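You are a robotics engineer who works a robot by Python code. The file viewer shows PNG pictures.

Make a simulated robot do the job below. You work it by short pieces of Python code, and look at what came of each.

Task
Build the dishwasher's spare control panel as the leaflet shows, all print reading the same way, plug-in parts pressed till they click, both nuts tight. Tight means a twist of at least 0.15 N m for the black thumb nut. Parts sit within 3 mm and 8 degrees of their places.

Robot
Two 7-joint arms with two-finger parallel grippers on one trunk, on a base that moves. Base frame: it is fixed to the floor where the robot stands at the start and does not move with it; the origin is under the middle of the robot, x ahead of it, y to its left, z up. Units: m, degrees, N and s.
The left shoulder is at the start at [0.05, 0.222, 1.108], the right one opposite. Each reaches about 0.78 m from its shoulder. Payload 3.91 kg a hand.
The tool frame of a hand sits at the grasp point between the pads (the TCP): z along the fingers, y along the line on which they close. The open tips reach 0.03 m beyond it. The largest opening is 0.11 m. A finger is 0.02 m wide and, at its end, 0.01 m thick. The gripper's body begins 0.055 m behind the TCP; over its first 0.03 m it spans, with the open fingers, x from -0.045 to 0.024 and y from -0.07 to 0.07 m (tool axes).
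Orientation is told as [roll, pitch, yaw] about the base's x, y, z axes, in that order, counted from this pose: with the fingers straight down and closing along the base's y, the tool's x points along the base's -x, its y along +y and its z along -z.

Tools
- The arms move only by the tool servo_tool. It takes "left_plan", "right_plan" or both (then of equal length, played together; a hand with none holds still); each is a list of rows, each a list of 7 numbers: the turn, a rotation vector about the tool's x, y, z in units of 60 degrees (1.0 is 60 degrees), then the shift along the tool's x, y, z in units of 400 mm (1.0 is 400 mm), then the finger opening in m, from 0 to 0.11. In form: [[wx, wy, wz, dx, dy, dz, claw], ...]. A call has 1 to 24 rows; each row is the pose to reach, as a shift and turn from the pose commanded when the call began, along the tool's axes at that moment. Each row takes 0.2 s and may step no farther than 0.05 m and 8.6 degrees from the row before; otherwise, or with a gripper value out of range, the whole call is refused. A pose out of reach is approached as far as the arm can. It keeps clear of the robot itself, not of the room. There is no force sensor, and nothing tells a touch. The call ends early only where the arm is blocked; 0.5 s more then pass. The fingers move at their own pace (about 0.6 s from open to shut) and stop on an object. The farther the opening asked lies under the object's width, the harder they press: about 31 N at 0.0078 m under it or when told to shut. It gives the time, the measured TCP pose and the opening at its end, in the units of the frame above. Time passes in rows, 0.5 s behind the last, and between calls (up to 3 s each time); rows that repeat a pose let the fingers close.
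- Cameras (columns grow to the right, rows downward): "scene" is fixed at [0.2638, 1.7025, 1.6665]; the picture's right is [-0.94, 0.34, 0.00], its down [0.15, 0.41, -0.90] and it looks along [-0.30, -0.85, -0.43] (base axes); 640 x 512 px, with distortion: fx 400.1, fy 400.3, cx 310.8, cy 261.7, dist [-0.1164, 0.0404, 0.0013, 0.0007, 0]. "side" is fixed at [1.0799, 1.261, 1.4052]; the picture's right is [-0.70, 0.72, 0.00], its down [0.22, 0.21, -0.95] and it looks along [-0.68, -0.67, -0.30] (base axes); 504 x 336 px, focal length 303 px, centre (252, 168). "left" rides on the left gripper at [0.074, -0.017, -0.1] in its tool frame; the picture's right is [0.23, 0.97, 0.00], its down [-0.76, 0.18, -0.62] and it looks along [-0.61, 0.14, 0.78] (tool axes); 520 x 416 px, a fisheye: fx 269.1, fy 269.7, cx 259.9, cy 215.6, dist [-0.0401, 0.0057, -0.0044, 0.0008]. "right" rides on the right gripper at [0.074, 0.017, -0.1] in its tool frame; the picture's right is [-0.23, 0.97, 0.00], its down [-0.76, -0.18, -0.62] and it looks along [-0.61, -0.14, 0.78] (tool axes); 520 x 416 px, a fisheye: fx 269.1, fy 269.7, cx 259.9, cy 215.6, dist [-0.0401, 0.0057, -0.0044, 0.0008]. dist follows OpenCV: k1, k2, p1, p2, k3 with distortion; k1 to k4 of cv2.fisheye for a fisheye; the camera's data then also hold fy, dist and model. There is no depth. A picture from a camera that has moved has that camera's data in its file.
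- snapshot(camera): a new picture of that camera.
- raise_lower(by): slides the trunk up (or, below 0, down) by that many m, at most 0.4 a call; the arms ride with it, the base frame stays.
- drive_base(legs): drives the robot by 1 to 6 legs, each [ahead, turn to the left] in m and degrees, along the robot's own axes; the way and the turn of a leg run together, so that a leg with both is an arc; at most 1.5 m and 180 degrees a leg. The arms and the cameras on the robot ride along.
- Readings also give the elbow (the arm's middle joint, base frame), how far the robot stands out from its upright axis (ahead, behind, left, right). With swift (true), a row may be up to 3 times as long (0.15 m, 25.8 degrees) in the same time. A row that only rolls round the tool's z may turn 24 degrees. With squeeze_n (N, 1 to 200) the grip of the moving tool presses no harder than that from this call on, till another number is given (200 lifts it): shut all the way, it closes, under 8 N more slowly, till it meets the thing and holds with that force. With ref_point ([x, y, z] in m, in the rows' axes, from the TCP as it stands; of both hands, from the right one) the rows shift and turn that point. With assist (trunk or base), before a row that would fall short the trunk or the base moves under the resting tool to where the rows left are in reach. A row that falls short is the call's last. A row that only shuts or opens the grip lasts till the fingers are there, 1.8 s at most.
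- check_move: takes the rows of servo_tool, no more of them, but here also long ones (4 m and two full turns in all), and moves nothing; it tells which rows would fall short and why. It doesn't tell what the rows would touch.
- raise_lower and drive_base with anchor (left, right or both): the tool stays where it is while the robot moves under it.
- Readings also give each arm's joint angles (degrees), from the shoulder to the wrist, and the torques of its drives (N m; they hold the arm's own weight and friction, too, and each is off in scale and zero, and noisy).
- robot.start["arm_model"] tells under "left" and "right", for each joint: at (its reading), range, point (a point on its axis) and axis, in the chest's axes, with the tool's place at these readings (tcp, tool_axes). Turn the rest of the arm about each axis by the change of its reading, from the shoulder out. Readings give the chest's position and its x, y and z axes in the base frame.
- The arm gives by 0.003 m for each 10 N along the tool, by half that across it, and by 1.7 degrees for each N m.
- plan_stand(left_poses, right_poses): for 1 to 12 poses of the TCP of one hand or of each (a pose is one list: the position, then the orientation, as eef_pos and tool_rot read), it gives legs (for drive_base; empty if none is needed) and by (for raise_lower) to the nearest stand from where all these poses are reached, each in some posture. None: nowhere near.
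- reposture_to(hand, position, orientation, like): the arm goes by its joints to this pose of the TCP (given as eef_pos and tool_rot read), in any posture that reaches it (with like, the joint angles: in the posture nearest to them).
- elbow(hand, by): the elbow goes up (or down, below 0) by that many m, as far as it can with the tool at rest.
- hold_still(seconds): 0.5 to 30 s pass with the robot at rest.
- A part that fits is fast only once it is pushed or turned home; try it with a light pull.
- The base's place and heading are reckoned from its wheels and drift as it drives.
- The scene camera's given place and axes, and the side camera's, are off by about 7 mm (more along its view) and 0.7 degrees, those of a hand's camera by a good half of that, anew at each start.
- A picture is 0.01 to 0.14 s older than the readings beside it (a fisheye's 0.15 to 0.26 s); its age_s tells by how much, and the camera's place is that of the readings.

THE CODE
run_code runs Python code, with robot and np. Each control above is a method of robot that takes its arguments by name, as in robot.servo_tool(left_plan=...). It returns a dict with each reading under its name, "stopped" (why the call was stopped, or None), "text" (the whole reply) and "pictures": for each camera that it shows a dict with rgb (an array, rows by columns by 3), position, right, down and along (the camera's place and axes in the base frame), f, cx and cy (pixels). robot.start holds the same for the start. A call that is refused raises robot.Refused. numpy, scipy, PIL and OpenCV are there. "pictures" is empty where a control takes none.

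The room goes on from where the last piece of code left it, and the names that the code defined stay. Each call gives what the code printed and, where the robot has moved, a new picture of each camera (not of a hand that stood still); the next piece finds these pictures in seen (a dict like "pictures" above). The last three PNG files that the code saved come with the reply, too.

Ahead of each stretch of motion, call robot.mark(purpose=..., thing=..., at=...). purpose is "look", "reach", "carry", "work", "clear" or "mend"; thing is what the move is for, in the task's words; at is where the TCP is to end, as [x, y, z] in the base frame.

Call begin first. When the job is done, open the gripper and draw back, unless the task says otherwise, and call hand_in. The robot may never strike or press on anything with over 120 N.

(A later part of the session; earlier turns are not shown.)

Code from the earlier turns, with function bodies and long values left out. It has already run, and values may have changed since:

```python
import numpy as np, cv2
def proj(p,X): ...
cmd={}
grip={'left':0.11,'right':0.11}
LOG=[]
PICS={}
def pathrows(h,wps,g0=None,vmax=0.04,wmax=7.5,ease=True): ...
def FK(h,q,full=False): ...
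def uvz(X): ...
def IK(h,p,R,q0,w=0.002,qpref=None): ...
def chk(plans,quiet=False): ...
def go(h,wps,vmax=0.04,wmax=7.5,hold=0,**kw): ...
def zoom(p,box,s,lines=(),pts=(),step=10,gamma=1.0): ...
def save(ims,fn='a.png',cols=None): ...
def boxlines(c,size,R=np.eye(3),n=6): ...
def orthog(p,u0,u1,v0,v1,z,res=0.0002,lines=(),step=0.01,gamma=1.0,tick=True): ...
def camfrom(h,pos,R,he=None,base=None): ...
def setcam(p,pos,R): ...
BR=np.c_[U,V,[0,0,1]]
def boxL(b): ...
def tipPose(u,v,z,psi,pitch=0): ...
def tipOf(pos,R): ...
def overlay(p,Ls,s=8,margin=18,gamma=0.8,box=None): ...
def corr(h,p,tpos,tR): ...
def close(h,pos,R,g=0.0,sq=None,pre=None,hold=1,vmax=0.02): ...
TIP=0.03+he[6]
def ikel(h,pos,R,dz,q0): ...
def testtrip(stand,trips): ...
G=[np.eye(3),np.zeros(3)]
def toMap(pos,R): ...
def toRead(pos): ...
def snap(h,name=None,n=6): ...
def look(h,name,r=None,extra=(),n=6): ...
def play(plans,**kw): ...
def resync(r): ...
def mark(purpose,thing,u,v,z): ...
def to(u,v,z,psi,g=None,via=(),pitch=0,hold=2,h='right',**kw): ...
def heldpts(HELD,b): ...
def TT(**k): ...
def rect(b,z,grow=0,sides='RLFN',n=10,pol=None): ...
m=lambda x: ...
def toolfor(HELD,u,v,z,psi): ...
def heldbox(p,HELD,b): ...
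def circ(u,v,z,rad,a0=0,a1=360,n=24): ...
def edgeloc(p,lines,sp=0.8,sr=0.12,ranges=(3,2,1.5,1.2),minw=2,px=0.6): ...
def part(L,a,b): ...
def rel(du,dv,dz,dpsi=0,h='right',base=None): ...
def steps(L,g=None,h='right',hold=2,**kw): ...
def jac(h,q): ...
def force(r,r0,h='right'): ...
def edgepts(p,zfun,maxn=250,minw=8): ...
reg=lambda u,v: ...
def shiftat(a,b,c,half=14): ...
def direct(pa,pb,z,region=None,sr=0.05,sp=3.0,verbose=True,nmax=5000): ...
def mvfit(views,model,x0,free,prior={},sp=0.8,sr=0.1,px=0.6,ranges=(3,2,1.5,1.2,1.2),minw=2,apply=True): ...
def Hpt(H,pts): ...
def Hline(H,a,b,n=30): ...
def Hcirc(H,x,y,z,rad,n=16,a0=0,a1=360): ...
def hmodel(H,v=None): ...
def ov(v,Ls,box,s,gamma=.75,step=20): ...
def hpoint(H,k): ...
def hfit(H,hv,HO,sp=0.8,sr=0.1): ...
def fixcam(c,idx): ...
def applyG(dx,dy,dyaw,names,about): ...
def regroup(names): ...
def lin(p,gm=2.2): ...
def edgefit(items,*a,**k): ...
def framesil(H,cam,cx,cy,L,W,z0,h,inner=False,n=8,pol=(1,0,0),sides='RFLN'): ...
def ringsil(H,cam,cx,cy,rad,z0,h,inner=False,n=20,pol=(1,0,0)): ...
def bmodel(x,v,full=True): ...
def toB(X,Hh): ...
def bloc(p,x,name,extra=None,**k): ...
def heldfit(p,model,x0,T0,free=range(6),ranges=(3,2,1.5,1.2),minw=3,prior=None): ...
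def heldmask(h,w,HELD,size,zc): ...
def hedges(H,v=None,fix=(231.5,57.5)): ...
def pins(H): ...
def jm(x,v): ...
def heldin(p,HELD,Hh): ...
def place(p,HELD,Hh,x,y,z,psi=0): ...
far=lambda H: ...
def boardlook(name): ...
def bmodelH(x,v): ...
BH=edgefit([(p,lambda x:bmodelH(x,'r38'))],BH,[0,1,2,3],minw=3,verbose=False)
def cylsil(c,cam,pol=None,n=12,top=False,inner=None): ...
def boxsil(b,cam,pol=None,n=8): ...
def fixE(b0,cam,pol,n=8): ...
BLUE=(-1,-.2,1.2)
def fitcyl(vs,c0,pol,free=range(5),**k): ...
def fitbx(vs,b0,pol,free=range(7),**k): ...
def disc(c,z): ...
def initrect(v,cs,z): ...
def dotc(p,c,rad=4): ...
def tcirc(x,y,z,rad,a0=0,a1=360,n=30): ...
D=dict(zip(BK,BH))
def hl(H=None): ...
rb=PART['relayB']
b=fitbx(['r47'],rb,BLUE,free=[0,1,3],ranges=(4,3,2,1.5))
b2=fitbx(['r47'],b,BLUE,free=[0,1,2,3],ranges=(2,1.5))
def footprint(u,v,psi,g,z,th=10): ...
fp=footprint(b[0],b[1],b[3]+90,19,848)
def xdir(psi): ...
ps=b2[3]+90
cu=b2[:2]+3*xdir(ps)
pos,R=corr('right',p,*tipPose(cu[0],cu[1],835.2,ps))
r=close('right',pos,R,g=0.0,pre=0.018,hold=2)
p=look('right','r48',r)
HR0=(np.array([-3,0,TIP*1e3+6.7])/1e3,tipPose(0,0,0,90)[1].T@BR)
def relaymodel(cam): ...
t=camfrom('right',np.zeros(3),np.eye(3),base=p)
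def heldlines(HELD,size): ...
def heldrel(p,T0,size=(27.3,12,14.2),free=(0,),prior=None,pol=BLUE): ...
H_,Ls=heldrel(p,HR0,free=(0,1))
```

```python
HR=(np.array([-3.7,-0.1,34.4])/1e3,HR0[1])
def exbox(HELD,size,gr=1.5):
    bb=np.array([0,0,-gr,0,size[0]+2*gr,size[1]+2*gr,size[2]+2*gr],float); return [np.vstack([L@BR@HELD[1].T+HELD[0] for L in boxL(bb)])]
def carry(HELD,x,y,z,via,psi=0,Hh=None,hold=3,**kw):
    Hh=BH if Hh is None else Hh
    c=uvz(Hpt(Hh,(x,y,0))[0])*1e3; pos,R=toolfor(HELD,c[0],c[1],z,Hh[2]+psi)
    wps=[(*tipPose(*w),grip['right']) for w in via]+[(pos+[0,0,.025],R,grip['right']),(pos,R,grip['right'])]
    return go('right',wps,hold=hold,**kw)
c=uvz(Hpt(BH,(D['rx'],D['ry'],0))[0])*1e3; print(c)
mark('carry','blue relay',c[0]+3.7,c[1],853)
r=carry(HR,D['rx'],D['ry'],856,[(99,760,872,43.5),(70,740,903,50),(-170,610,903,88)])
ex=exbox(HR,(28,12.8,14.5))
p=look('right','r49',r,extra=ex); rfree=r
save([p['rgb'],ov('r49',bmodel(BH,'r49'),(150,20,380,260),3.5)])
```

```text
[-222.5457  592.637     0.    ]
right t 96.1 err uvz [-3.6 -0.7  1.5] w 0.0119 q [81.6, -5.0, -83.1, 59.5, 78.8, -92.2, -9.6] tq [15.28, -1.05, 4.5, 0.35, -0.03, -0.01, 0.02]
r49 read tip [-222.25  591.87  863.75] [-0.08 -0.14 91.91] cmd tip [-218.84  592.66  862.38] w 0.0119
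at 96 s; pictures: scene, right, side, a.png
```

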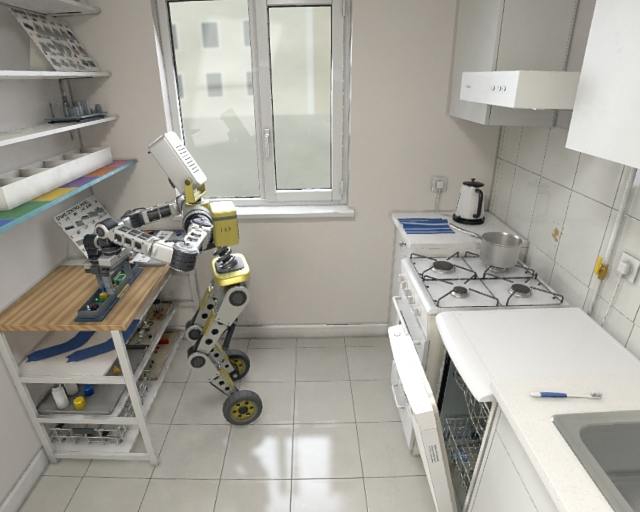

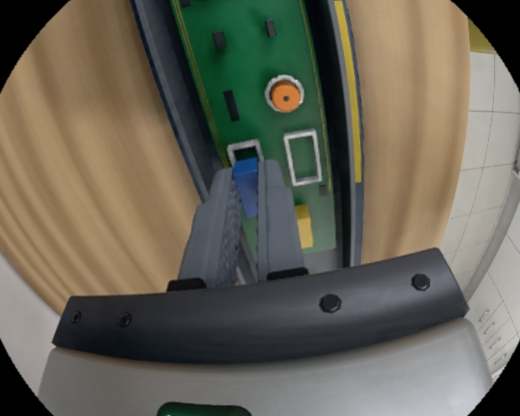

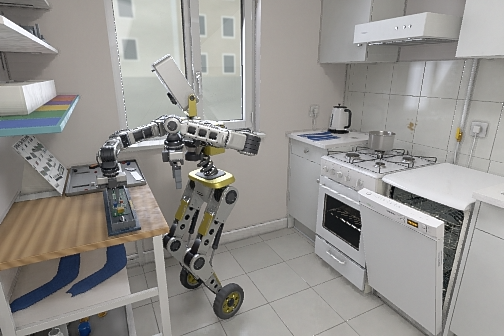

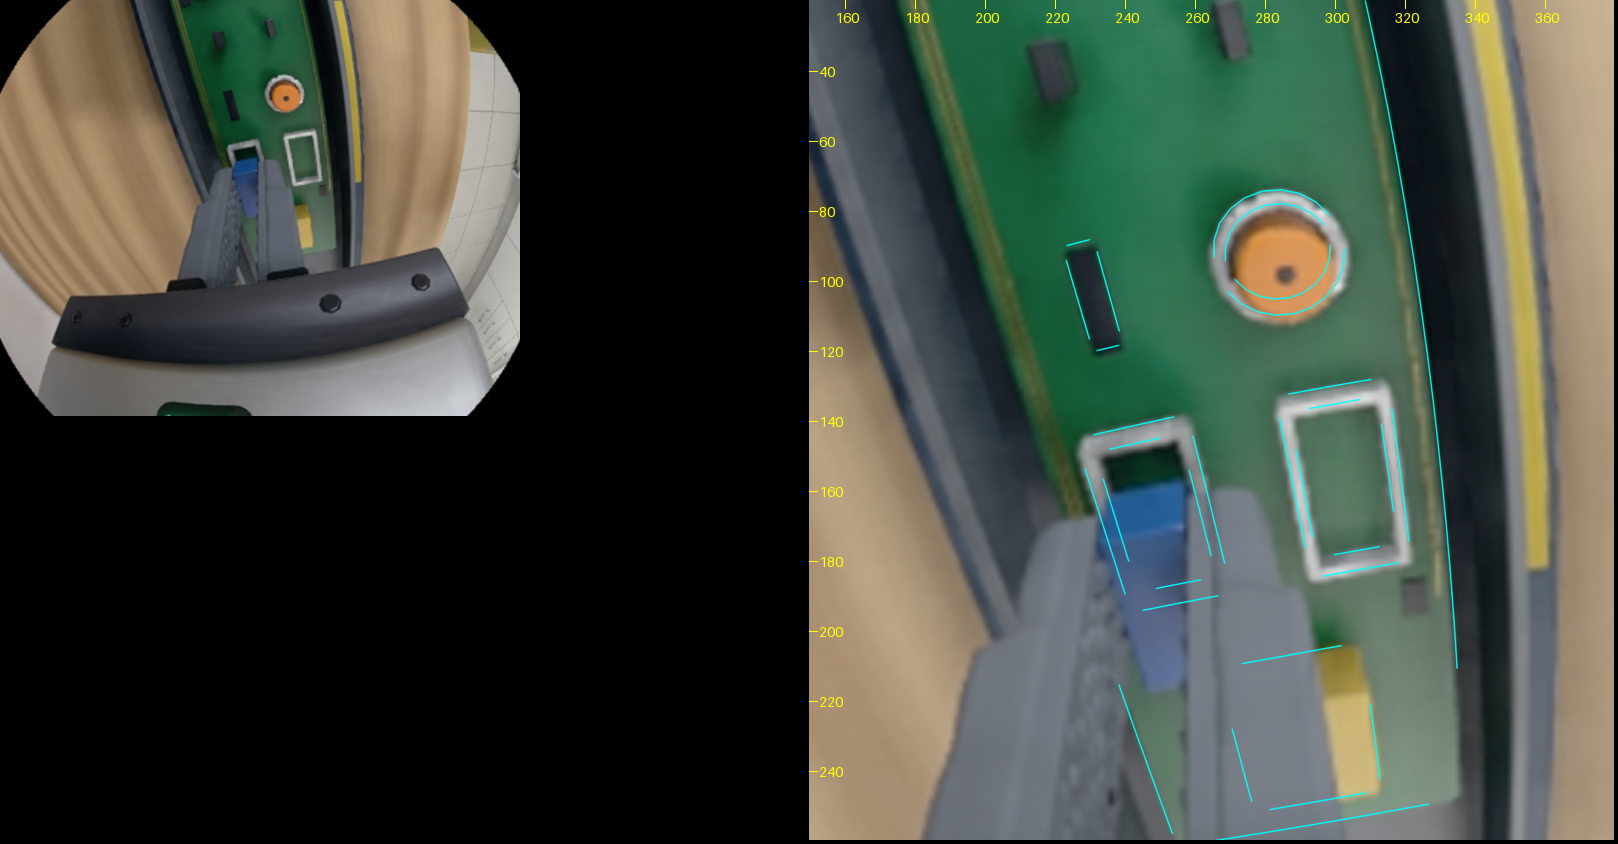

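```python
PLACED={'buzzer':np.vstack([Hcirc(BH,D['zx'],D['zy'],z,7.3) for z in (850,860)])}
def hbox(H,x,y,L,W,z0,z1): return Hpt(H,[(x+a*L/2,y+b*W/2,z) for a in(-1,0,1) for b in(-1,1) for z in(z0,z1)])
def occ(p):
    for P_ in PLACED.values():
        d=(P_-p['position'])@p['along']/np.linalg.norm(P_-p['position'],axis=1)
        if d.min()>0.2: cv2.fillConvexPoly(p['mask'],cv2.convexHull(proj(p,P_).astype(np.int32)),0)
def bl(name,HELD=None,init=None,sp=1.5,**k):
    p=PICS[name]
    if init is not None: setcam(p,*PICS[init]['pose'])
    occ(p); L=bmodel(BH,name)
    cam=toB(p['position'],BH)
    if cam[1]<-45: L=L[1:]          # near edge is hidden by the rim
    edgeloc(p,L,minw=3,sp=sp,**k)
    if HELD is not None: print('  held',*[a.round(2) for a in heldin(p,HELD,BH)])
bl('r49',HR); print(D['rx'],D['ry'])
H_,Ls=heldrel(p,HR,free=(0,1)); print((H_[0]*1e3).round(2))
save([ov('r49',bmodel(BH,'r49'),(190,60,350,220),6)])
```

```text
fit [-0.23 -0.79  0.33  0.02 -0.02  0.06] n 115 / 372 rms 0.27
  tip [-221.44  591.93  864.08] [-0.09 -0.17 91.97]
  held [-73.57  15.24 857.71] [ 0.09  0.17 -0.01]
-70.92437649231069 15.877745858339974
fit [-0.42 -0.11  0.    0.    0.    0.  ] n 32 / 60 rms 0.25
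[-4.12  0.01 34.4 ]
at 96 s; pictures: a.png
```

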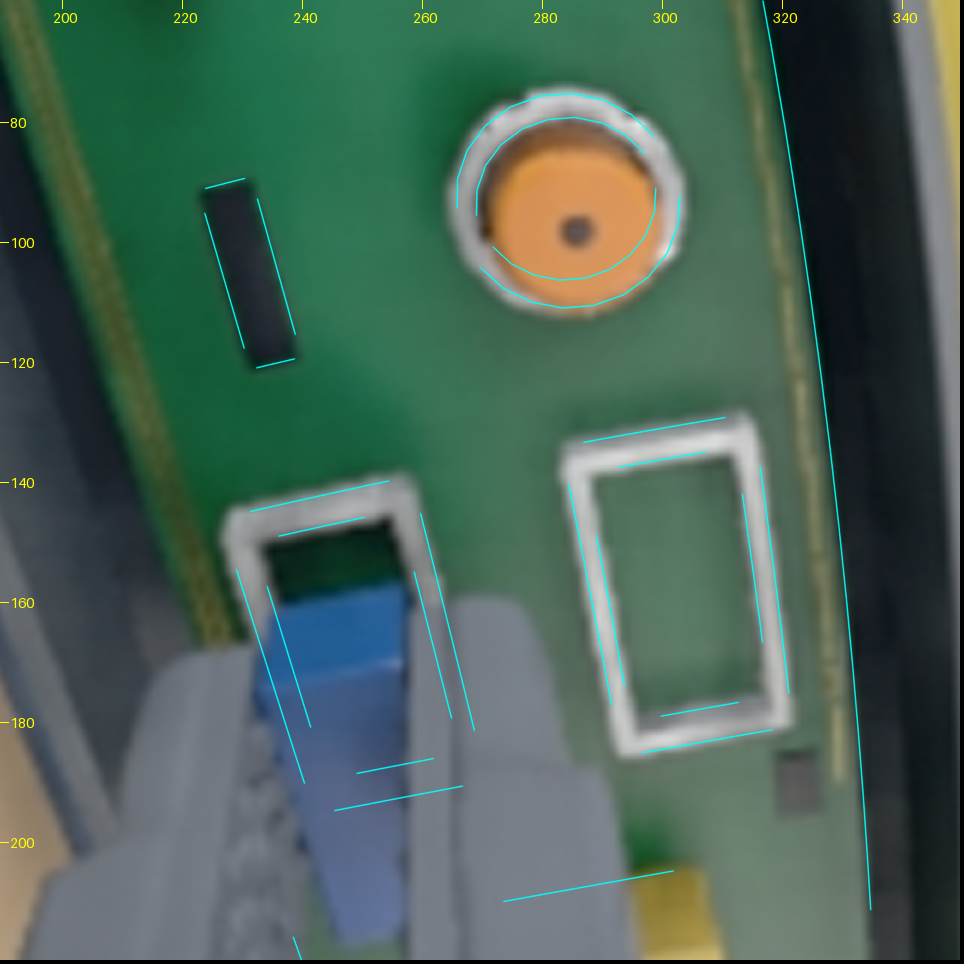

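```python
HR=(np.array([-3.9,-0.05,34.4])/1e3,HR0[1])
def nudge(name,HELD,x,y,z,psi=0,gain=1.0,Hh=None,hold=2,**kw):
    Hh=BH if Hh is None else Hh; p=PICS[name]; o,_=heldin(p,HELD,Hh)
    pos,R=place(p,HELD,Hh,o[0]+gain*(x-o[0]),o[1]+gain*(y-o[1]),z,psi)
    return go('right',[(pos,R,grip['right'])],vmax=0.005,hold=hold,**kw)
r=nudge('r49',HR,D['rx'],D['ry'],851.3,gain=0.7); rfree=r
p=look('right','r50',r,extra=ex); bl('r50',HR)
save([ov('r50',bmodel(BH,'r50'),(200,120,330,220),7)])
```

```text
right t 97.0 err uvz [-2.  -0.2  0.7] w 0.0119 q [81.6, -4.7, -85.0, 59.5, 79.8, -91.0, -9.6] tq [15.41, -1.3, 4.41, 0.29, -0.06, -0.06, 0.02]
r50 read tip [-219.39  592.58  856.23] [-0.1   0.49 91.91] cmd tip [-216.89  593.22  855.98] w 0.0119
fit [ 0.11 -1.39  1.12  0.03 -0.02  0.01] n 95 / 372 rms 0.27
  tip [-218.14  593.16  857.35] [-0.1   0.46 91.93]
  held [-70.35  16.31 850.94] [ 0.1  -0.46 -0.05]
at 97 s; pictures: scene, right, side, a.png
```

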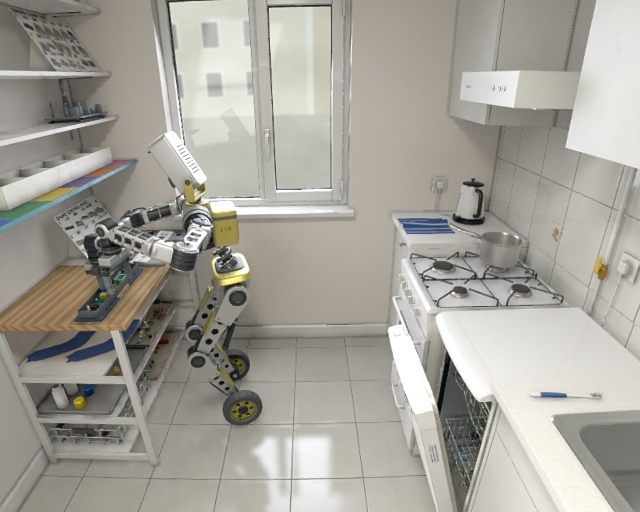

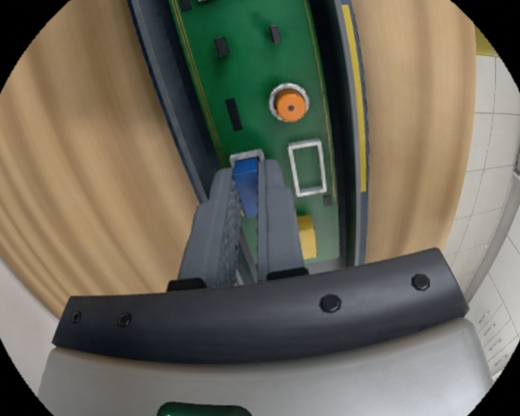

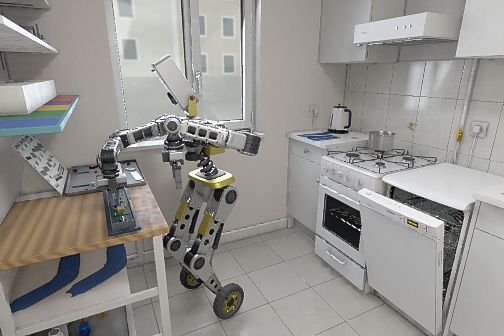

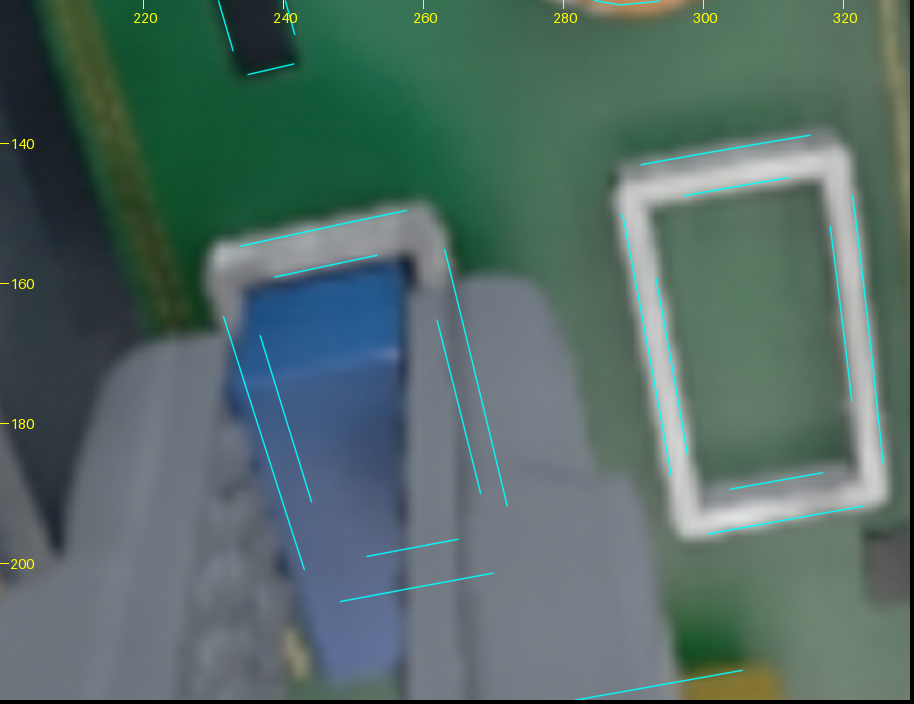

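```python
mark('work','blue relay',c[0]+3.7,c[1],853)
r=steps([(-.45,-.35,-0.3),(-.45,-.35,-1.8),(-.45,-.35,-3.5),(-.45,-.35,-5.5),(-.45,-.35,-7.5)],hold=2)
p=look('right','r51',r,extra=ex); bl('r51',HR); print(force(r,rfree))
save([ov('r51',bmodel(BH,'r51'),(200,120,330,220),7)])
```

```text
right t 98.5 err uvz [-0.1  0.7  3. ] w 0.0119 q [81.1, -4.4, -85.0, 59.5, 79.4, -90.4, -9.8] tq [12.71, -0.9, 2.65, 0.26, -0.08, -0.29, -0.02]
r51 read tip [-218.04  593.22  852.04] [-0.2   0.14 91.97] cmd tip [-217.34  592.87  848.48] w 0.0119
fit [-0.13  0.65  0.7   0.02 -0.01  0.02] n 108 / 372 rms 0.28
  tip [-218.62  592.88  852.74] [-0.21  0.11 91.99]
  held [-70.88  16.06 846.35] [ 0.21 -0.11  0.01]
[ 1.1 -0.4 -5.8]
at 99 s; pictures: scene, right, side, a.png
```

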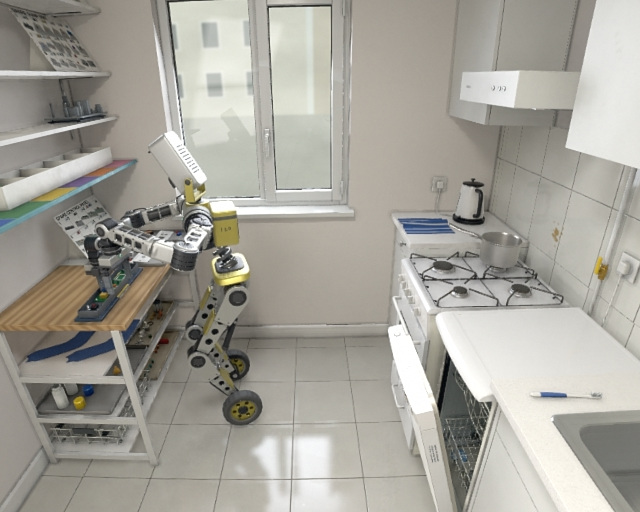

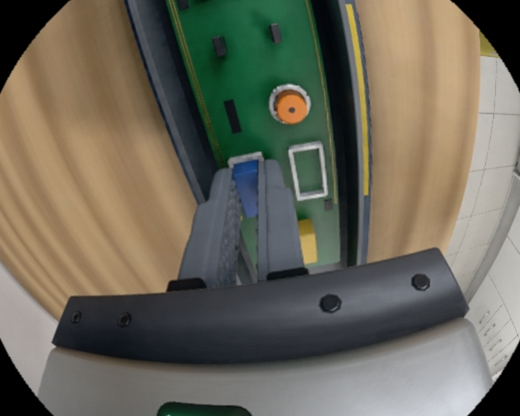

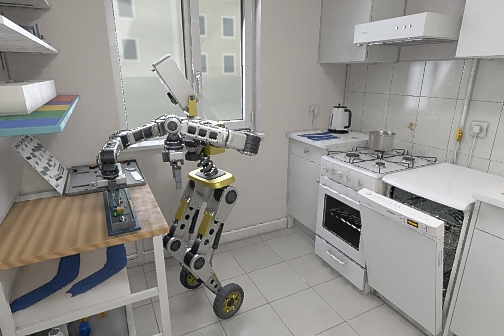

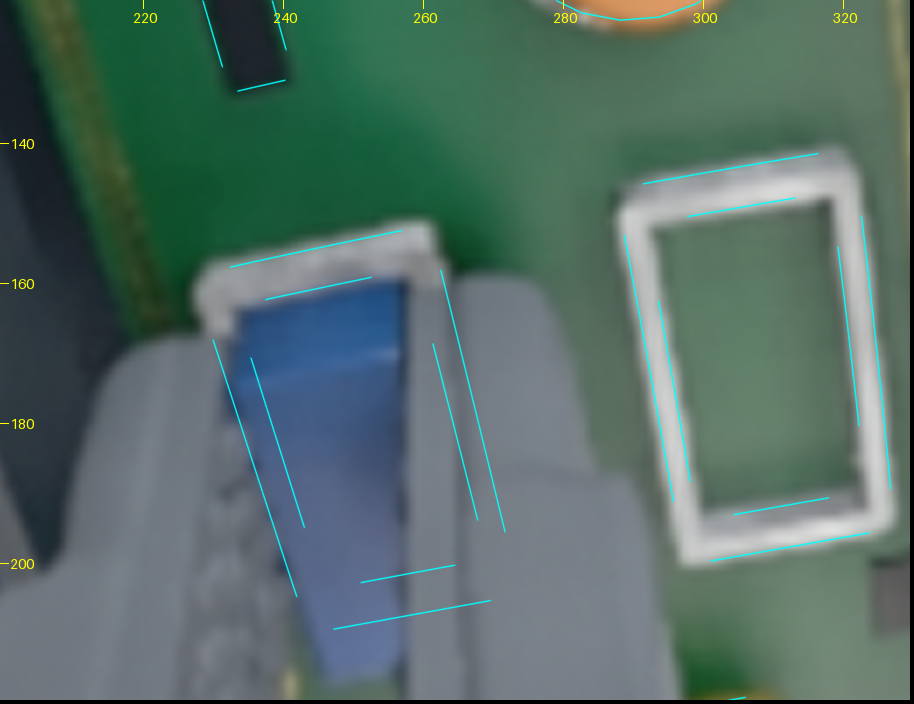

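```python
def pressPull(n1,n2,HELD,ex,down=6.0,free=3.0,pull=3.5,prev=None,loc=None):
    loc=loc or bl
    r=steps([(0,0,-down/2),(0,0,-down)],hold=2)
    p=look('right',n1,r,extra=ex); loc(n1,HELD,init=prev); print(force(r,rfree))
    r=steps([(0,0,(down+free)/2),(0,0,down+free)],hold=0)
    r=steps([(0,0,0),(0,0,0),(0,0,pull/2),(0,0,pull)],hold=2,squeeze_n=2.5)
    p=look('right',n2,r,extra=ex); loc(n2,HELD,init=n1); print(force(r,rfree))
    return r
r=pressPull('r52','r53',HR,ex,prev='r51')
def hloc(n):
    q=dict(PICS[n]); edgeloc(q,hl(),sp=1.5); return q
hloc('r52');hloc('r53')
save([zoom('r52',(170,90,380,230),4),zoom('r53',(170,90,380,230),4)])
```

```text
right t 99.4 err uvz [-0.   0.6  9. ] w 0.0119 q [81.0, -4.7, -84.9, 59.1, 79.2, -90.5, -10.0] tq [7.72, -0.8, 0.56, -0.03, -0.07, 0.56, 0.01]
r52 read tip [-218.02  593.2   852.  ] [-0.29  0.15 91.96] cmd tip [-217.34  592.87  842.48] w 0.0119
fit [-0.09  0.66  0.73  0.03 -0.02  0.01] n 106 / 372 rms 0.28
  tip [-218.63  592.89  852.73] [-0.3   0.12 91.98]
  held [-70.89  16.08 846.34] [ 0.3  -0.12 -0.  ]
[ -2.9   0.6 -18. ]
right t 100.1 err uvz [0.5 0.6 0.4] w 0.0119 q [81.1, -4.3, -84.8, 59.8, 79.3, -90.8, -9.7] tq [15.74, -0.85, 4.52, 0.19, -0.13, -0.27, 0.0]
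right t 101.4 err uvz [0.5 1.1 1.8] w 0.0129 q [81.3, -4.2, -84.6, 59.9, 79.4, -91.0, -9.8] tq [15.57, -0.03, 4.46, -0.23, -0.13, -0.56, -0.05]
r53 read tip [-217.15  593.27  856.42] [-0.06  0.23 91.99] cmd tip [-217.34  592.87  854.98] w 0.0129
fit [ 0.01  1.17 -3.3   0.   -0.01 -0.05] n 96 / 372 rms 0.27
  tip [-218.26  592.89  853.12] [-0.08  0.22 91.94]
  held [-70.51  16.04 846.73] [ 0.08 -0.22 -0.04]
[2.8 0.3 0.9]
fit [-0.    0.64  0.52  0.03 -0.    0.06] n 48 / 136 rms 0.13
  tip [-218.63  592.97  852.52] [-0.29  0.12 92.03]
fit [-0.03  0.01 -0.68  0.   -0.05  0.06] n 52 / 136 rms 0.14
  tip [-217.16  593.27  855.74] [-0.11  0.2  92.05]
at 101 s; pictures: scene, right, side, a.png
```

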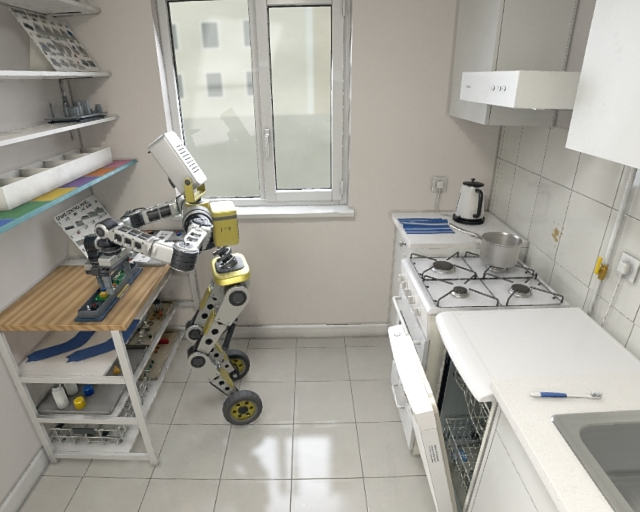

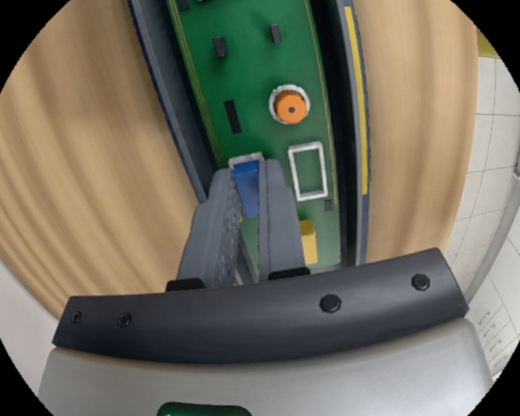

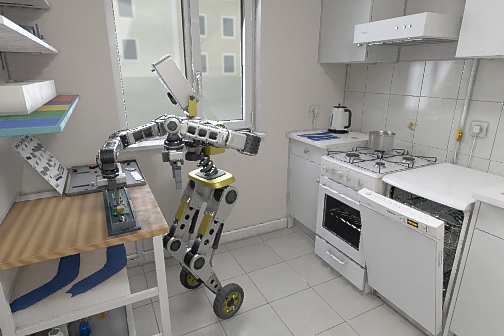

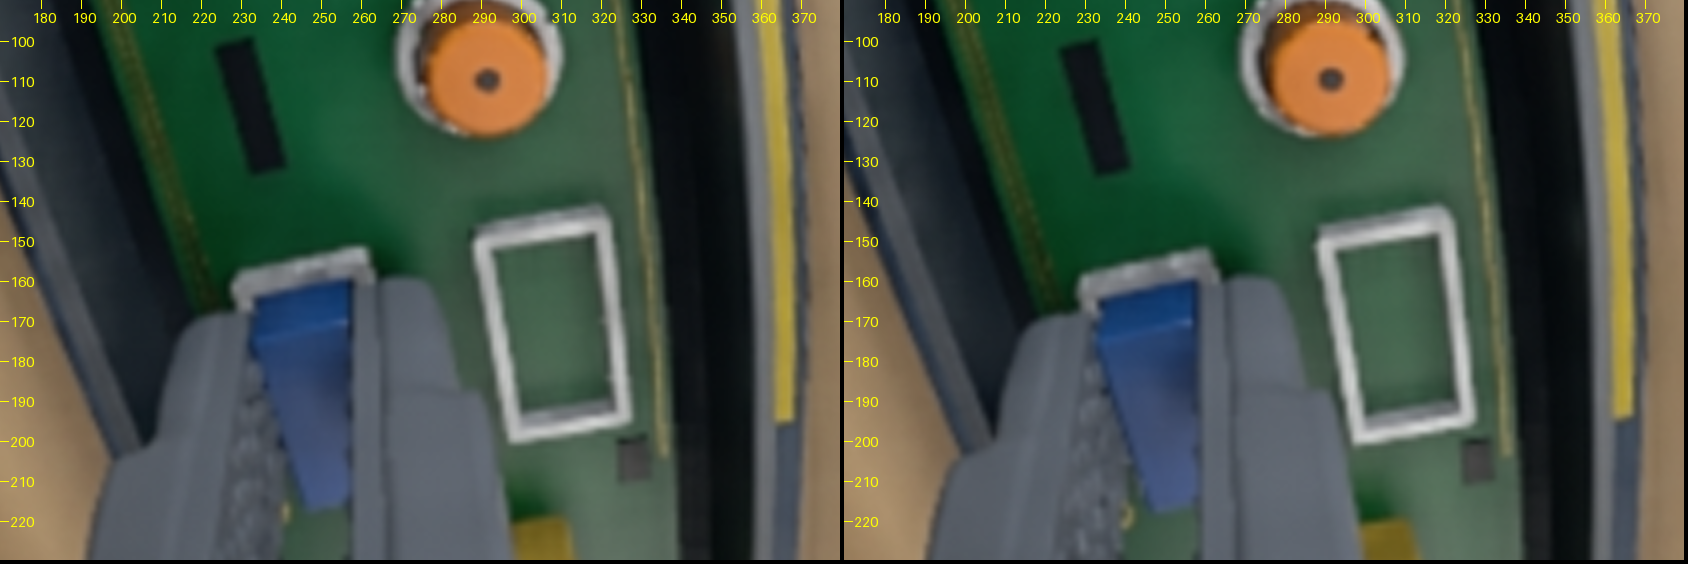

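```python
def handpts(u,v,z,psi,pitch,g=0.02):
    pos,R=tipPose(u,v,z,psi,pitch)
    body=np.array([(x,y,zz) for x in(-.045,.024) for y in(-.07,.07) for zz in(-.055,-.085)])
    cam=np.array([(.074+a,.017+b_,-.1+c_) for a in(-.02,.02) for b_ in(-.02,.02) for c_ in(-.02,.015)])
    return uvz(body@R.T+pos)*1e3,uvz(cam@R.T+pos)*1e3
for pitch in (10,15,20):
    b_,c_=handpts(502.3,488.9,834,60.5,pitch); print(pitch,'body',b_[b_[:,0].argsort()[-2:]].round(0),'cam',c_[c_[:,2].argsort()[:4]].round(0))
print([ (e[1]['t'],(uvz(toMap(e[1]['right_elbow'],np.eye(3))[0])*1e3).round(0)) for e in LOG[-30::3] if 'right_elbow' in e[1]])
print(LOG[-1][1].keys())
```

```text
10 body [[540. 548. 949.]
 [545. 545. 920.]] cam [[533. 475. 955.]
 [513. 440. 955.]
 [548. 421. 962.]
 [567. 456. 962.]]
15 body [[531. 553. 949.]
 [538. 549. 920.]] cam [[524. 480. 957.]
 [504. 445. 957.]
 [538. 426. 967.]
 [557. 461. 967.]]
20 body [[523. 558. 948.]
 [532. 553. 920.]] cam [[514. 486. 959.]
 [495. 451. 959.]
 [527. 432. 972.]
 [547. 467. 972.]]
[(59.4, array([ 429.,  458., 1096.])), (64.8, array([ 200.,  569., 1064.])), (68.1, array([ 198.,  565., 1055.])), (70.8, array([ 203.,  565., 1061.])), (76.9, array([ 432.,  453., 1082.])), (82.2, array([ 107.,  548., 1060.])), (85.3, array([ 106.,  550., 1052.])), (88.2, array([ 107.,  546., 1053.])), (96.1, array([  62.,  535., 1074.])), (99.4, array([  62.,  534., 1072.]))]
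dict_keys(['stopped', 'text', 't', 'left_eef_pos', 'left_tool_rot', 'left_grip_width', 'left_joint angles', 'left_joint torques', 'left_elbow', 'right_eef_pos', 'right_tool_rot', 'right_grip_width', 'right_joint angles', 'right_joint torques', 'right_elbow', "right joints allow a turn about the tool's z of", 'trunk travel left (down, up)', 'robot x, y, heading', 'stands out', 'chest position', 'chest axes'])
at 101 s; pictures: none, as the robot has not moved
```

```python
def elb(e): return (uvz(toMap(e['right_elbow'],np.eye(3))[0])*1e3).round(0)
for cm,e in LOG:
    if 'right' in cm and e['t']<60: print(e['t'],tipOf(*cm['right']).round(0),elb(e),e['right_joint angles'],e['robot x, y, heading'])
def chestpose(pos,R,e=None):
    e=e or LOG[-1][1]; pr=toRead(pos); Rr=G[0].T@R
    A=np.array(e['chest axes']).T; return A.T@(pr-np.array(e['chest position'])),A.T@Rr
def simpath(rows,e=None):
    e=e or LOG[-1][1]; q=np.array(e['right_joint angles'],float); A=np.array(e['chest axes']).T; out=[]
    for pos,R,g in rows:
        q,err=IK('right',*chestpose(pos,R,e),q,w=0.02); pts=FK('right',q,True)[2]
        W=[uvz(toMap(A@pt+np.array(e['chest position']),np.eye(3))[0])*1e3 for pt in pts]
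        out.append((q.copy(),err,W[3],W[5]))
    return out
wps=[(*tipPose(-217,593,890,92),.02),(*tipPose(-180,585,910,90),.02),(*tipPose(440,500,915,63,13),.02),(*tipPose(502.3,488.9,860,60.5,15),.02),(*tipPose(502.3,488.9,834,60.5,15),.02)]
rows=pathrows('right',wps); print(chk({'right':rows}))
for q,err,el,wr in simpath(rows)[::3]+simpath(rows)[-1:]: print(q.round(0),round(err,2),el.round(0),wr.round(0))
```

```text
2.9 [312. 776. 994.] [ 369.  338. 1206.] [-50.1, 124.0, 27.5, 65.8, 106.4, -31.1, 20.7] [0.0026, 0.0047, -0.2]
4.1 [ 327.  847. 1030.] [ 339.  374. 1173.] [-66.2, 129.1, 41.3, 41.4, 130.2, -24.9, -9.3] [0.0026, 0.0047, -0.2]
5.6 [347. 729. 912.] [ 291.  393. 1182.] [-66.0, 140.7, 11.2, 30.0, 163.3, -49.6, -15.7] [0.0026, 0.0047, -0.2]
7.1 [347. 656. 934.] [ 357.  340. 1223.] [-47.2, 128.9, 12.8, 59.4, 134.6, -64.4, 3.2] [0.0026, 0.0047, -0.2]
10.8 [461. 493. 862.] [ 464.  206. 1027.] [-19.0, 72.0, 34.3, 85.2, 71.3, -102.3, -73.4] [0.0026, 0.0047, -0.2]
12.9 [462. 493. 832.] [ 462.  201. 1017.] [-19.1, 69.8, 31.2, 84.1, 70.2, -98.5, -73.8] [0.0026, 0.0047, -0.2]
15.5 [462. 493. 932.] [ 467.  219. 1050.] [-16.3, 76.8, 39.9, 84.1, 74.4, -111.2, -73.0] [0.0026, 0.0047, -0.2]
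26.3 [-300.  585.  925.] [ -11.  628. 1101.] [87.8, 31.0, -80.7, 83.6, 87.1, -97.8, 11.9] [0.1403, -0.053, 30.7]
27.4 [-361.  578.  895.] [ -69.  599. 1101.] [86.5, 18.6, -83.5, 66.3, 84.7, -93.5, 6.9] [0.1403, -0.053, 30.7]
28.9 [-360.  578.  853.] [ -69.  598. 1075.] [81.9, 18.2, -84.4, 64.9, 82.2, -89.4, 6.0] [0.1403, -0.053, 30.7]
30.4 [-358.  577.  843.] [ -68.  596. 1074.] [81.6, 18.7, -84.3, 65.8, 81.7, -89.0, 6.4] [0.1403, -0.053, 30.7]
32.1 [-357.  576.  844.] [ -65.  597. 1073.] [81.4, 19.0, -84.0, 66.3, 81.6, -89.4, 6.5] [0.1403, -0.053, 30.7]
33.2 [-358.  575.  845.] [ -68.  596. 1073.] [81.5, 18.7, -84.0, 66.0, 81.4, -89.5, 6.7] [0.1403, -0.053, 30.7]
34.1 [-358.  573.  846.] [ -66.  596. 1070.] [81.2, 18.7, -84.1, 66.3, 81.3, -89.2, 6.8] [0.1404, -0.053, 30.7]
35.0 [-358.  574.  841.] [ -67.  593. 1068.] [81.1, 18.3, -84.1, 65.5, 81.3, -89.3, 6.5] [0.1403, -0.0531, 30.7]
36.1 [-358.  574.  832.] [ -69.  594. 1068.] [80.9, 18.1, -84.0, 65.2, 81.0, -89.3, 6.3] [0.1403, -0.053, 30.7]
36.9 [-357.  574.  846.] [ -67.  599. 1074.] [82.6, 18.5, -86.0, 65.7, 83.3, -88.8, 6.7] [0.1404, -0.0529, 30.7]
37.9 [-357.  574.  850.] [ -65.  600. 1079.] [82.8, 18.9, -85.9, 66.6, 83.1, -88.8, 7.3] [0.1403, -0.053, 30.7]
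38.9 [-357.  574.  846.] [ -66.  600. 1072.] [82.4, 19.0, -85.9, 66.8, 82.7, -88.2, 7.3] [0.1403, -0.053, 30.7]
40.1 [-357.  575.  850.] [ -64.  597. 1076.] [82.7, 19.1, -85.5, 66.8, 83.1, -88.7, 7.1] [0.1403, -0.053, 30.7]
40.9 [-357.  575.  850.] [ -64.  597. 1076.] [82.7, 19.1, -85.5, 66.8, 83.1, -88.7, 7.1] [0.1403, -0.053, 30.7]
41.8 [-357.  576.  844.] [ -68.  598. 1073.] [82.5, 18.9, -85.5, 66.3, 82.9, -88.7, 6.8] [0.1403, -0.053, 30.7]
42.9 [-356.  576.  835.] [ -67.  597. 1073.] [82.3, 19.0, -85.3, 66.4, 82.6, -88.5, 6.8] [0.1403, -0.053, 30.7]
43.6 [-357.  576.  849.] [ -66.  596. 1071.] [82.4, 19.3, -85.2, 67.0, 82.7, -88.7, 7.1] [0.1403, -0.0529, 30.7]
44.7 [-357.  576.  854.] [ -66.  598. 1076.] [82.6, 18.9, -84.9, 66.3, 83.1, -89.4, 6.6] [0.1403, -0.053, 30.7]
47.3 [-290.  580.  925.] [  -3.  632. 1103.] [86.7, 32.8, -79.8, 87.0, 86.6, -98.2, 49.9] [0.1403, -0.053, 30.7]
49.6 [-135.  590.  925.] [ 150.  651. 1097.] [84.9, 62.4, -77.1, 118.3, 91.7, -98.3, 106.8] [0.1403, -0.053, 30.7]
53.5 [240. 750. 910.] [ 388.  499. 1093.] [82.7, 61.8, -76.1, 77.8, 84.9, -96.8, 39.2] [0.1427, -0.0543, -0.9]
54.8 [356. 748. 880.] [ 427.  466. 1097.] [79.3, 71.7, -77.0, 69.8, 86.0, -91.7, 15.7] [0.1428, -0.0543, -0.9]
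56.6 [351. 748. 836.] [ 418.  471. 1078.] [73.8, 69.9, -77.9, 69.3, 85.9, -85.0, 16.7] [0.1427, -0.0543, -0.9]
57.8 [352. 748. 835.] [ 418.  471. 1081.] [73.7, 70.1, -77.9, 69.6, 85.9, -84.9, 16.8] [0.1427, -0.0543, -0.9]
59.4 [352. 733. 887.] [ 429.  458. 1096.] [77.9, 73.9, -74.9, 75.8, 85.7, -92.3, 19.0] [0.1428, -0.0543, -0.9]
True
[ 83.  -4. -83.  61.  81. -93.  -9.] 0.0 [  66.  538. 1082.] [-217.  593. 1092.]
[ 84.  15. -80.  89.  85. -99.   4.] 0.0 [ 158.  567. 1090.] [-128.  579. 1128.]
[  83.   35.  -79.  111.   88. -102.   11.] 0.0 [ 264.  561. 1087.] [ -21.  566. 1129.]
[  81.   58.  -77.  126.   91. -103.    9.] 0.0 [ 370.  515. 1093.] [  86.  554. 1129.]
[  80.   82.  -76.  133.   92. -102.   -3.] 0.0 [ 455.  422. 1110.] [ 193.  542. 1129.]
[  79.  104.  -78.  131.   89. -100.  -22.] 0.0 [ 492.  315. 1130.] [ 301.  531. 1128.]
[ 78. 118. -82. 121.  85. -95. -41.] 0.0 [ 493.  247. 1144.] [ 405.  521. 1118.]
[ 75. 118. -96. 112.  78. -80. -45.] 0.0 [ 493.  249. 1144.] [ 453.  517. 1045.]
[ 75. 118. -96. 112.  78. -80. -45.] 0.0 [ 493.  249. 1144.] [ 453.  517. 1045.]
at 101 s; pictures: scene, side
```

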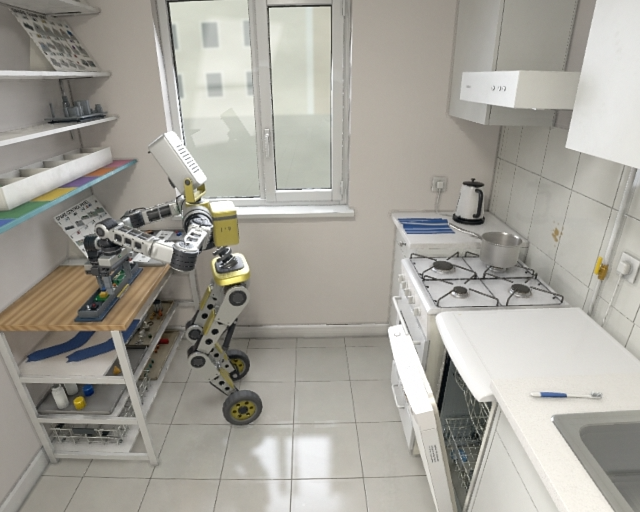

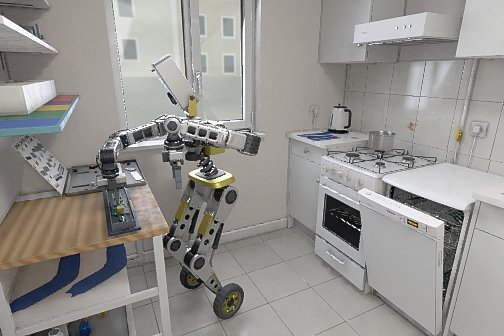

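```python
def letgo(thing,g,down=5.0):
    t0=tipOf(*cmd['right'])
    steps([(0,0,-down/2),(0,0,-down)],hold=1)
    mark('clear',thing,t0[0],t0[1],t0[2]+35)
    steps([(0,0,1.0)],g=g,hold=1,squeeze_n=200)
    return tipOf(*cmd['right'])
t0=letgo('blue relay',0.019)
PLACED['relayF']=hbox(BH,D['rx'],D['ry'],28.5,13.3,850,861.5)
ra=np.array([502.3,488.9,826,-29.5,27.3,12,14.2])
mark('reach','blue relay',ra[0],ra[1],835)
wps=[(*tipPose(t0[0]-1,t0[1],885,92),.019),(*tipPose(-180,595,910,90),.02),(*tipPose(200,600,915,75,6),.02),(*tipPose(450,510,905,62,14),.02),(*tipPose(500,490,878,60.5,15),.02),(*tipPose(ra[0],ra[1],858,60.5,15),.02)]
r=go('right',wps,hold=3)
p=look('right','r54',r); print(elb(r))
save([p['rgb'],overlay('r54',boxL(ra),s=6,margin=45)])
```

```text
right t 102.1 err uvz [-0.3  1.1  3.2] w 0.0129 q [81.0, -4.5, -84.7, 59.4, 79.2, -90.8, -10.0] tq [13.13, -1.21, 3.31, -0.22, -0.2, 0.1, -0.03]
right t 102.9 err uvz [0.1 1.5 0.7] w 0.0189 q [80.9, -4.4, -84.8, 59.5, 79.1, -90.7, -9.9] tq [15.2, -0.84, 4.39, 0.44, -0.02, 0.04, -0.03]
right t 107.8 err uvz [-1.2 -1.1  2.4] w 0.0189 q [76.0, 119.2, -91.0, 113.2, 80.0, -85.5, -46.3] tq [0.62, 2.51, 4.66, -0.85, -0.27, -0.1, 0.04]
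r54 read tip [501.41 487.16 859.56] [ 0.05 15.07 60.67] cmd tip [502.3 488.9 858. ] w 0.0189
[ 488.  241. 1144.]
at 108 s; pictures: scene, right, side, a.png
```

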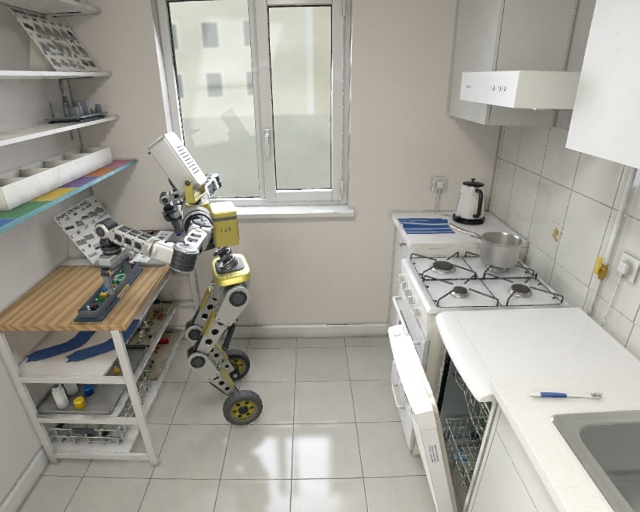

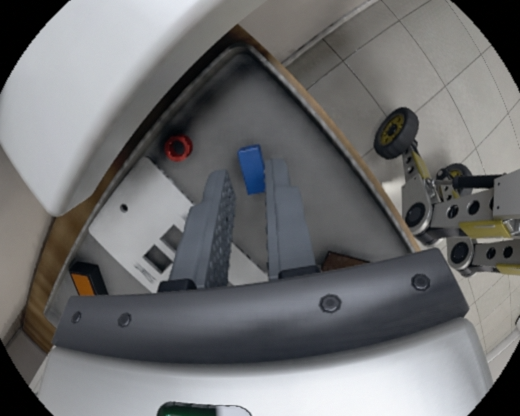

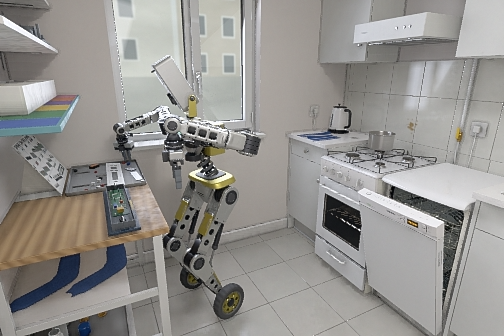

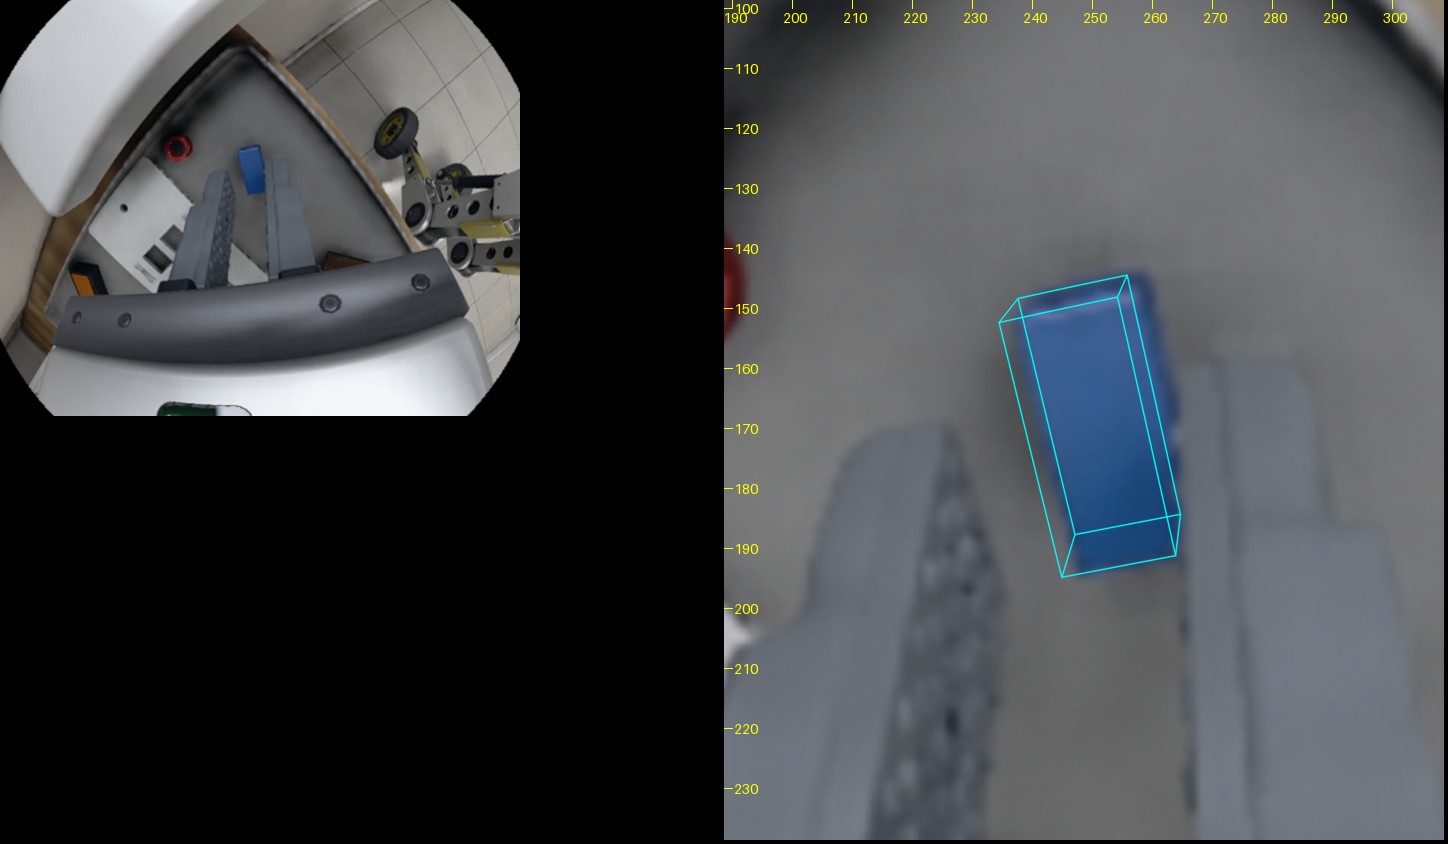

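```python
b=fitbx(['r54'],ra,BLUE,free=[0,1,3],ranges=(4,3,2,1.5))
b2=fitbx(['r54'],b,BLUE,free=[0,1,2,3],ranges=(2,1.5))
b[2]=826; zb=825.7 if abs(b2[2]-826)<3 else None; print(b,b2)
ps=b[3]+90
pos,R=corr('right',p,*tipPose(b[0],b[1],826+8.3,ps,15))
print(tipOf(pos,R))
r=close('right',pos,R,g=0.0,pre=0.019,hold=2)
p=look('right','r55',r)
Rt=tipPose(0,0,0,90,15)[1]
HA0=(np.array([0,0,TIP])+Rt.T@np.array([0,0,-.0083]),Rt.T@BR)
t=camfrom('right',np.zeros(3),np.eye(3),base=p)
save([p['rgb'],zoom(p,(205,130,295,220),8,heldlines(HA0,(27.3,12,14.2)),gamma=.7)])
```

```text
fit [500.29 488.14 826.   -29.27  27.3   12.    14.2 ] n 29 / 48 rms 0.36
fit [499.81 489.34 819.75 -26.83  27.3   12.    14.2 ] n 31 / 48 rms 0.28
[500.2877 488.1433 826.     -29.2676  27.3     12.      14.2   ] [499.8073 489.3392 819.7531 -26.8302  27.3     12.      14.2   ]
[501.1766 489.8809 832.7372]
right t 109.5 err uvz [ 0.5 -0.6  1.2] w 0.012 q [74.8, 117.4, -95.0, 112.0, 78.5, -80.9, -44.8] tq [0.76, 2.93, 4.8, -0.84, -0.23, -0.19, -0.02]
r55 read tip [501.47 489.91 834.31] [ 0.05 15.13 60.63] cmd tip [501.18 489.88 832.74] w 0.012
at 110 s; pictures: scene, right, side, a.png
```

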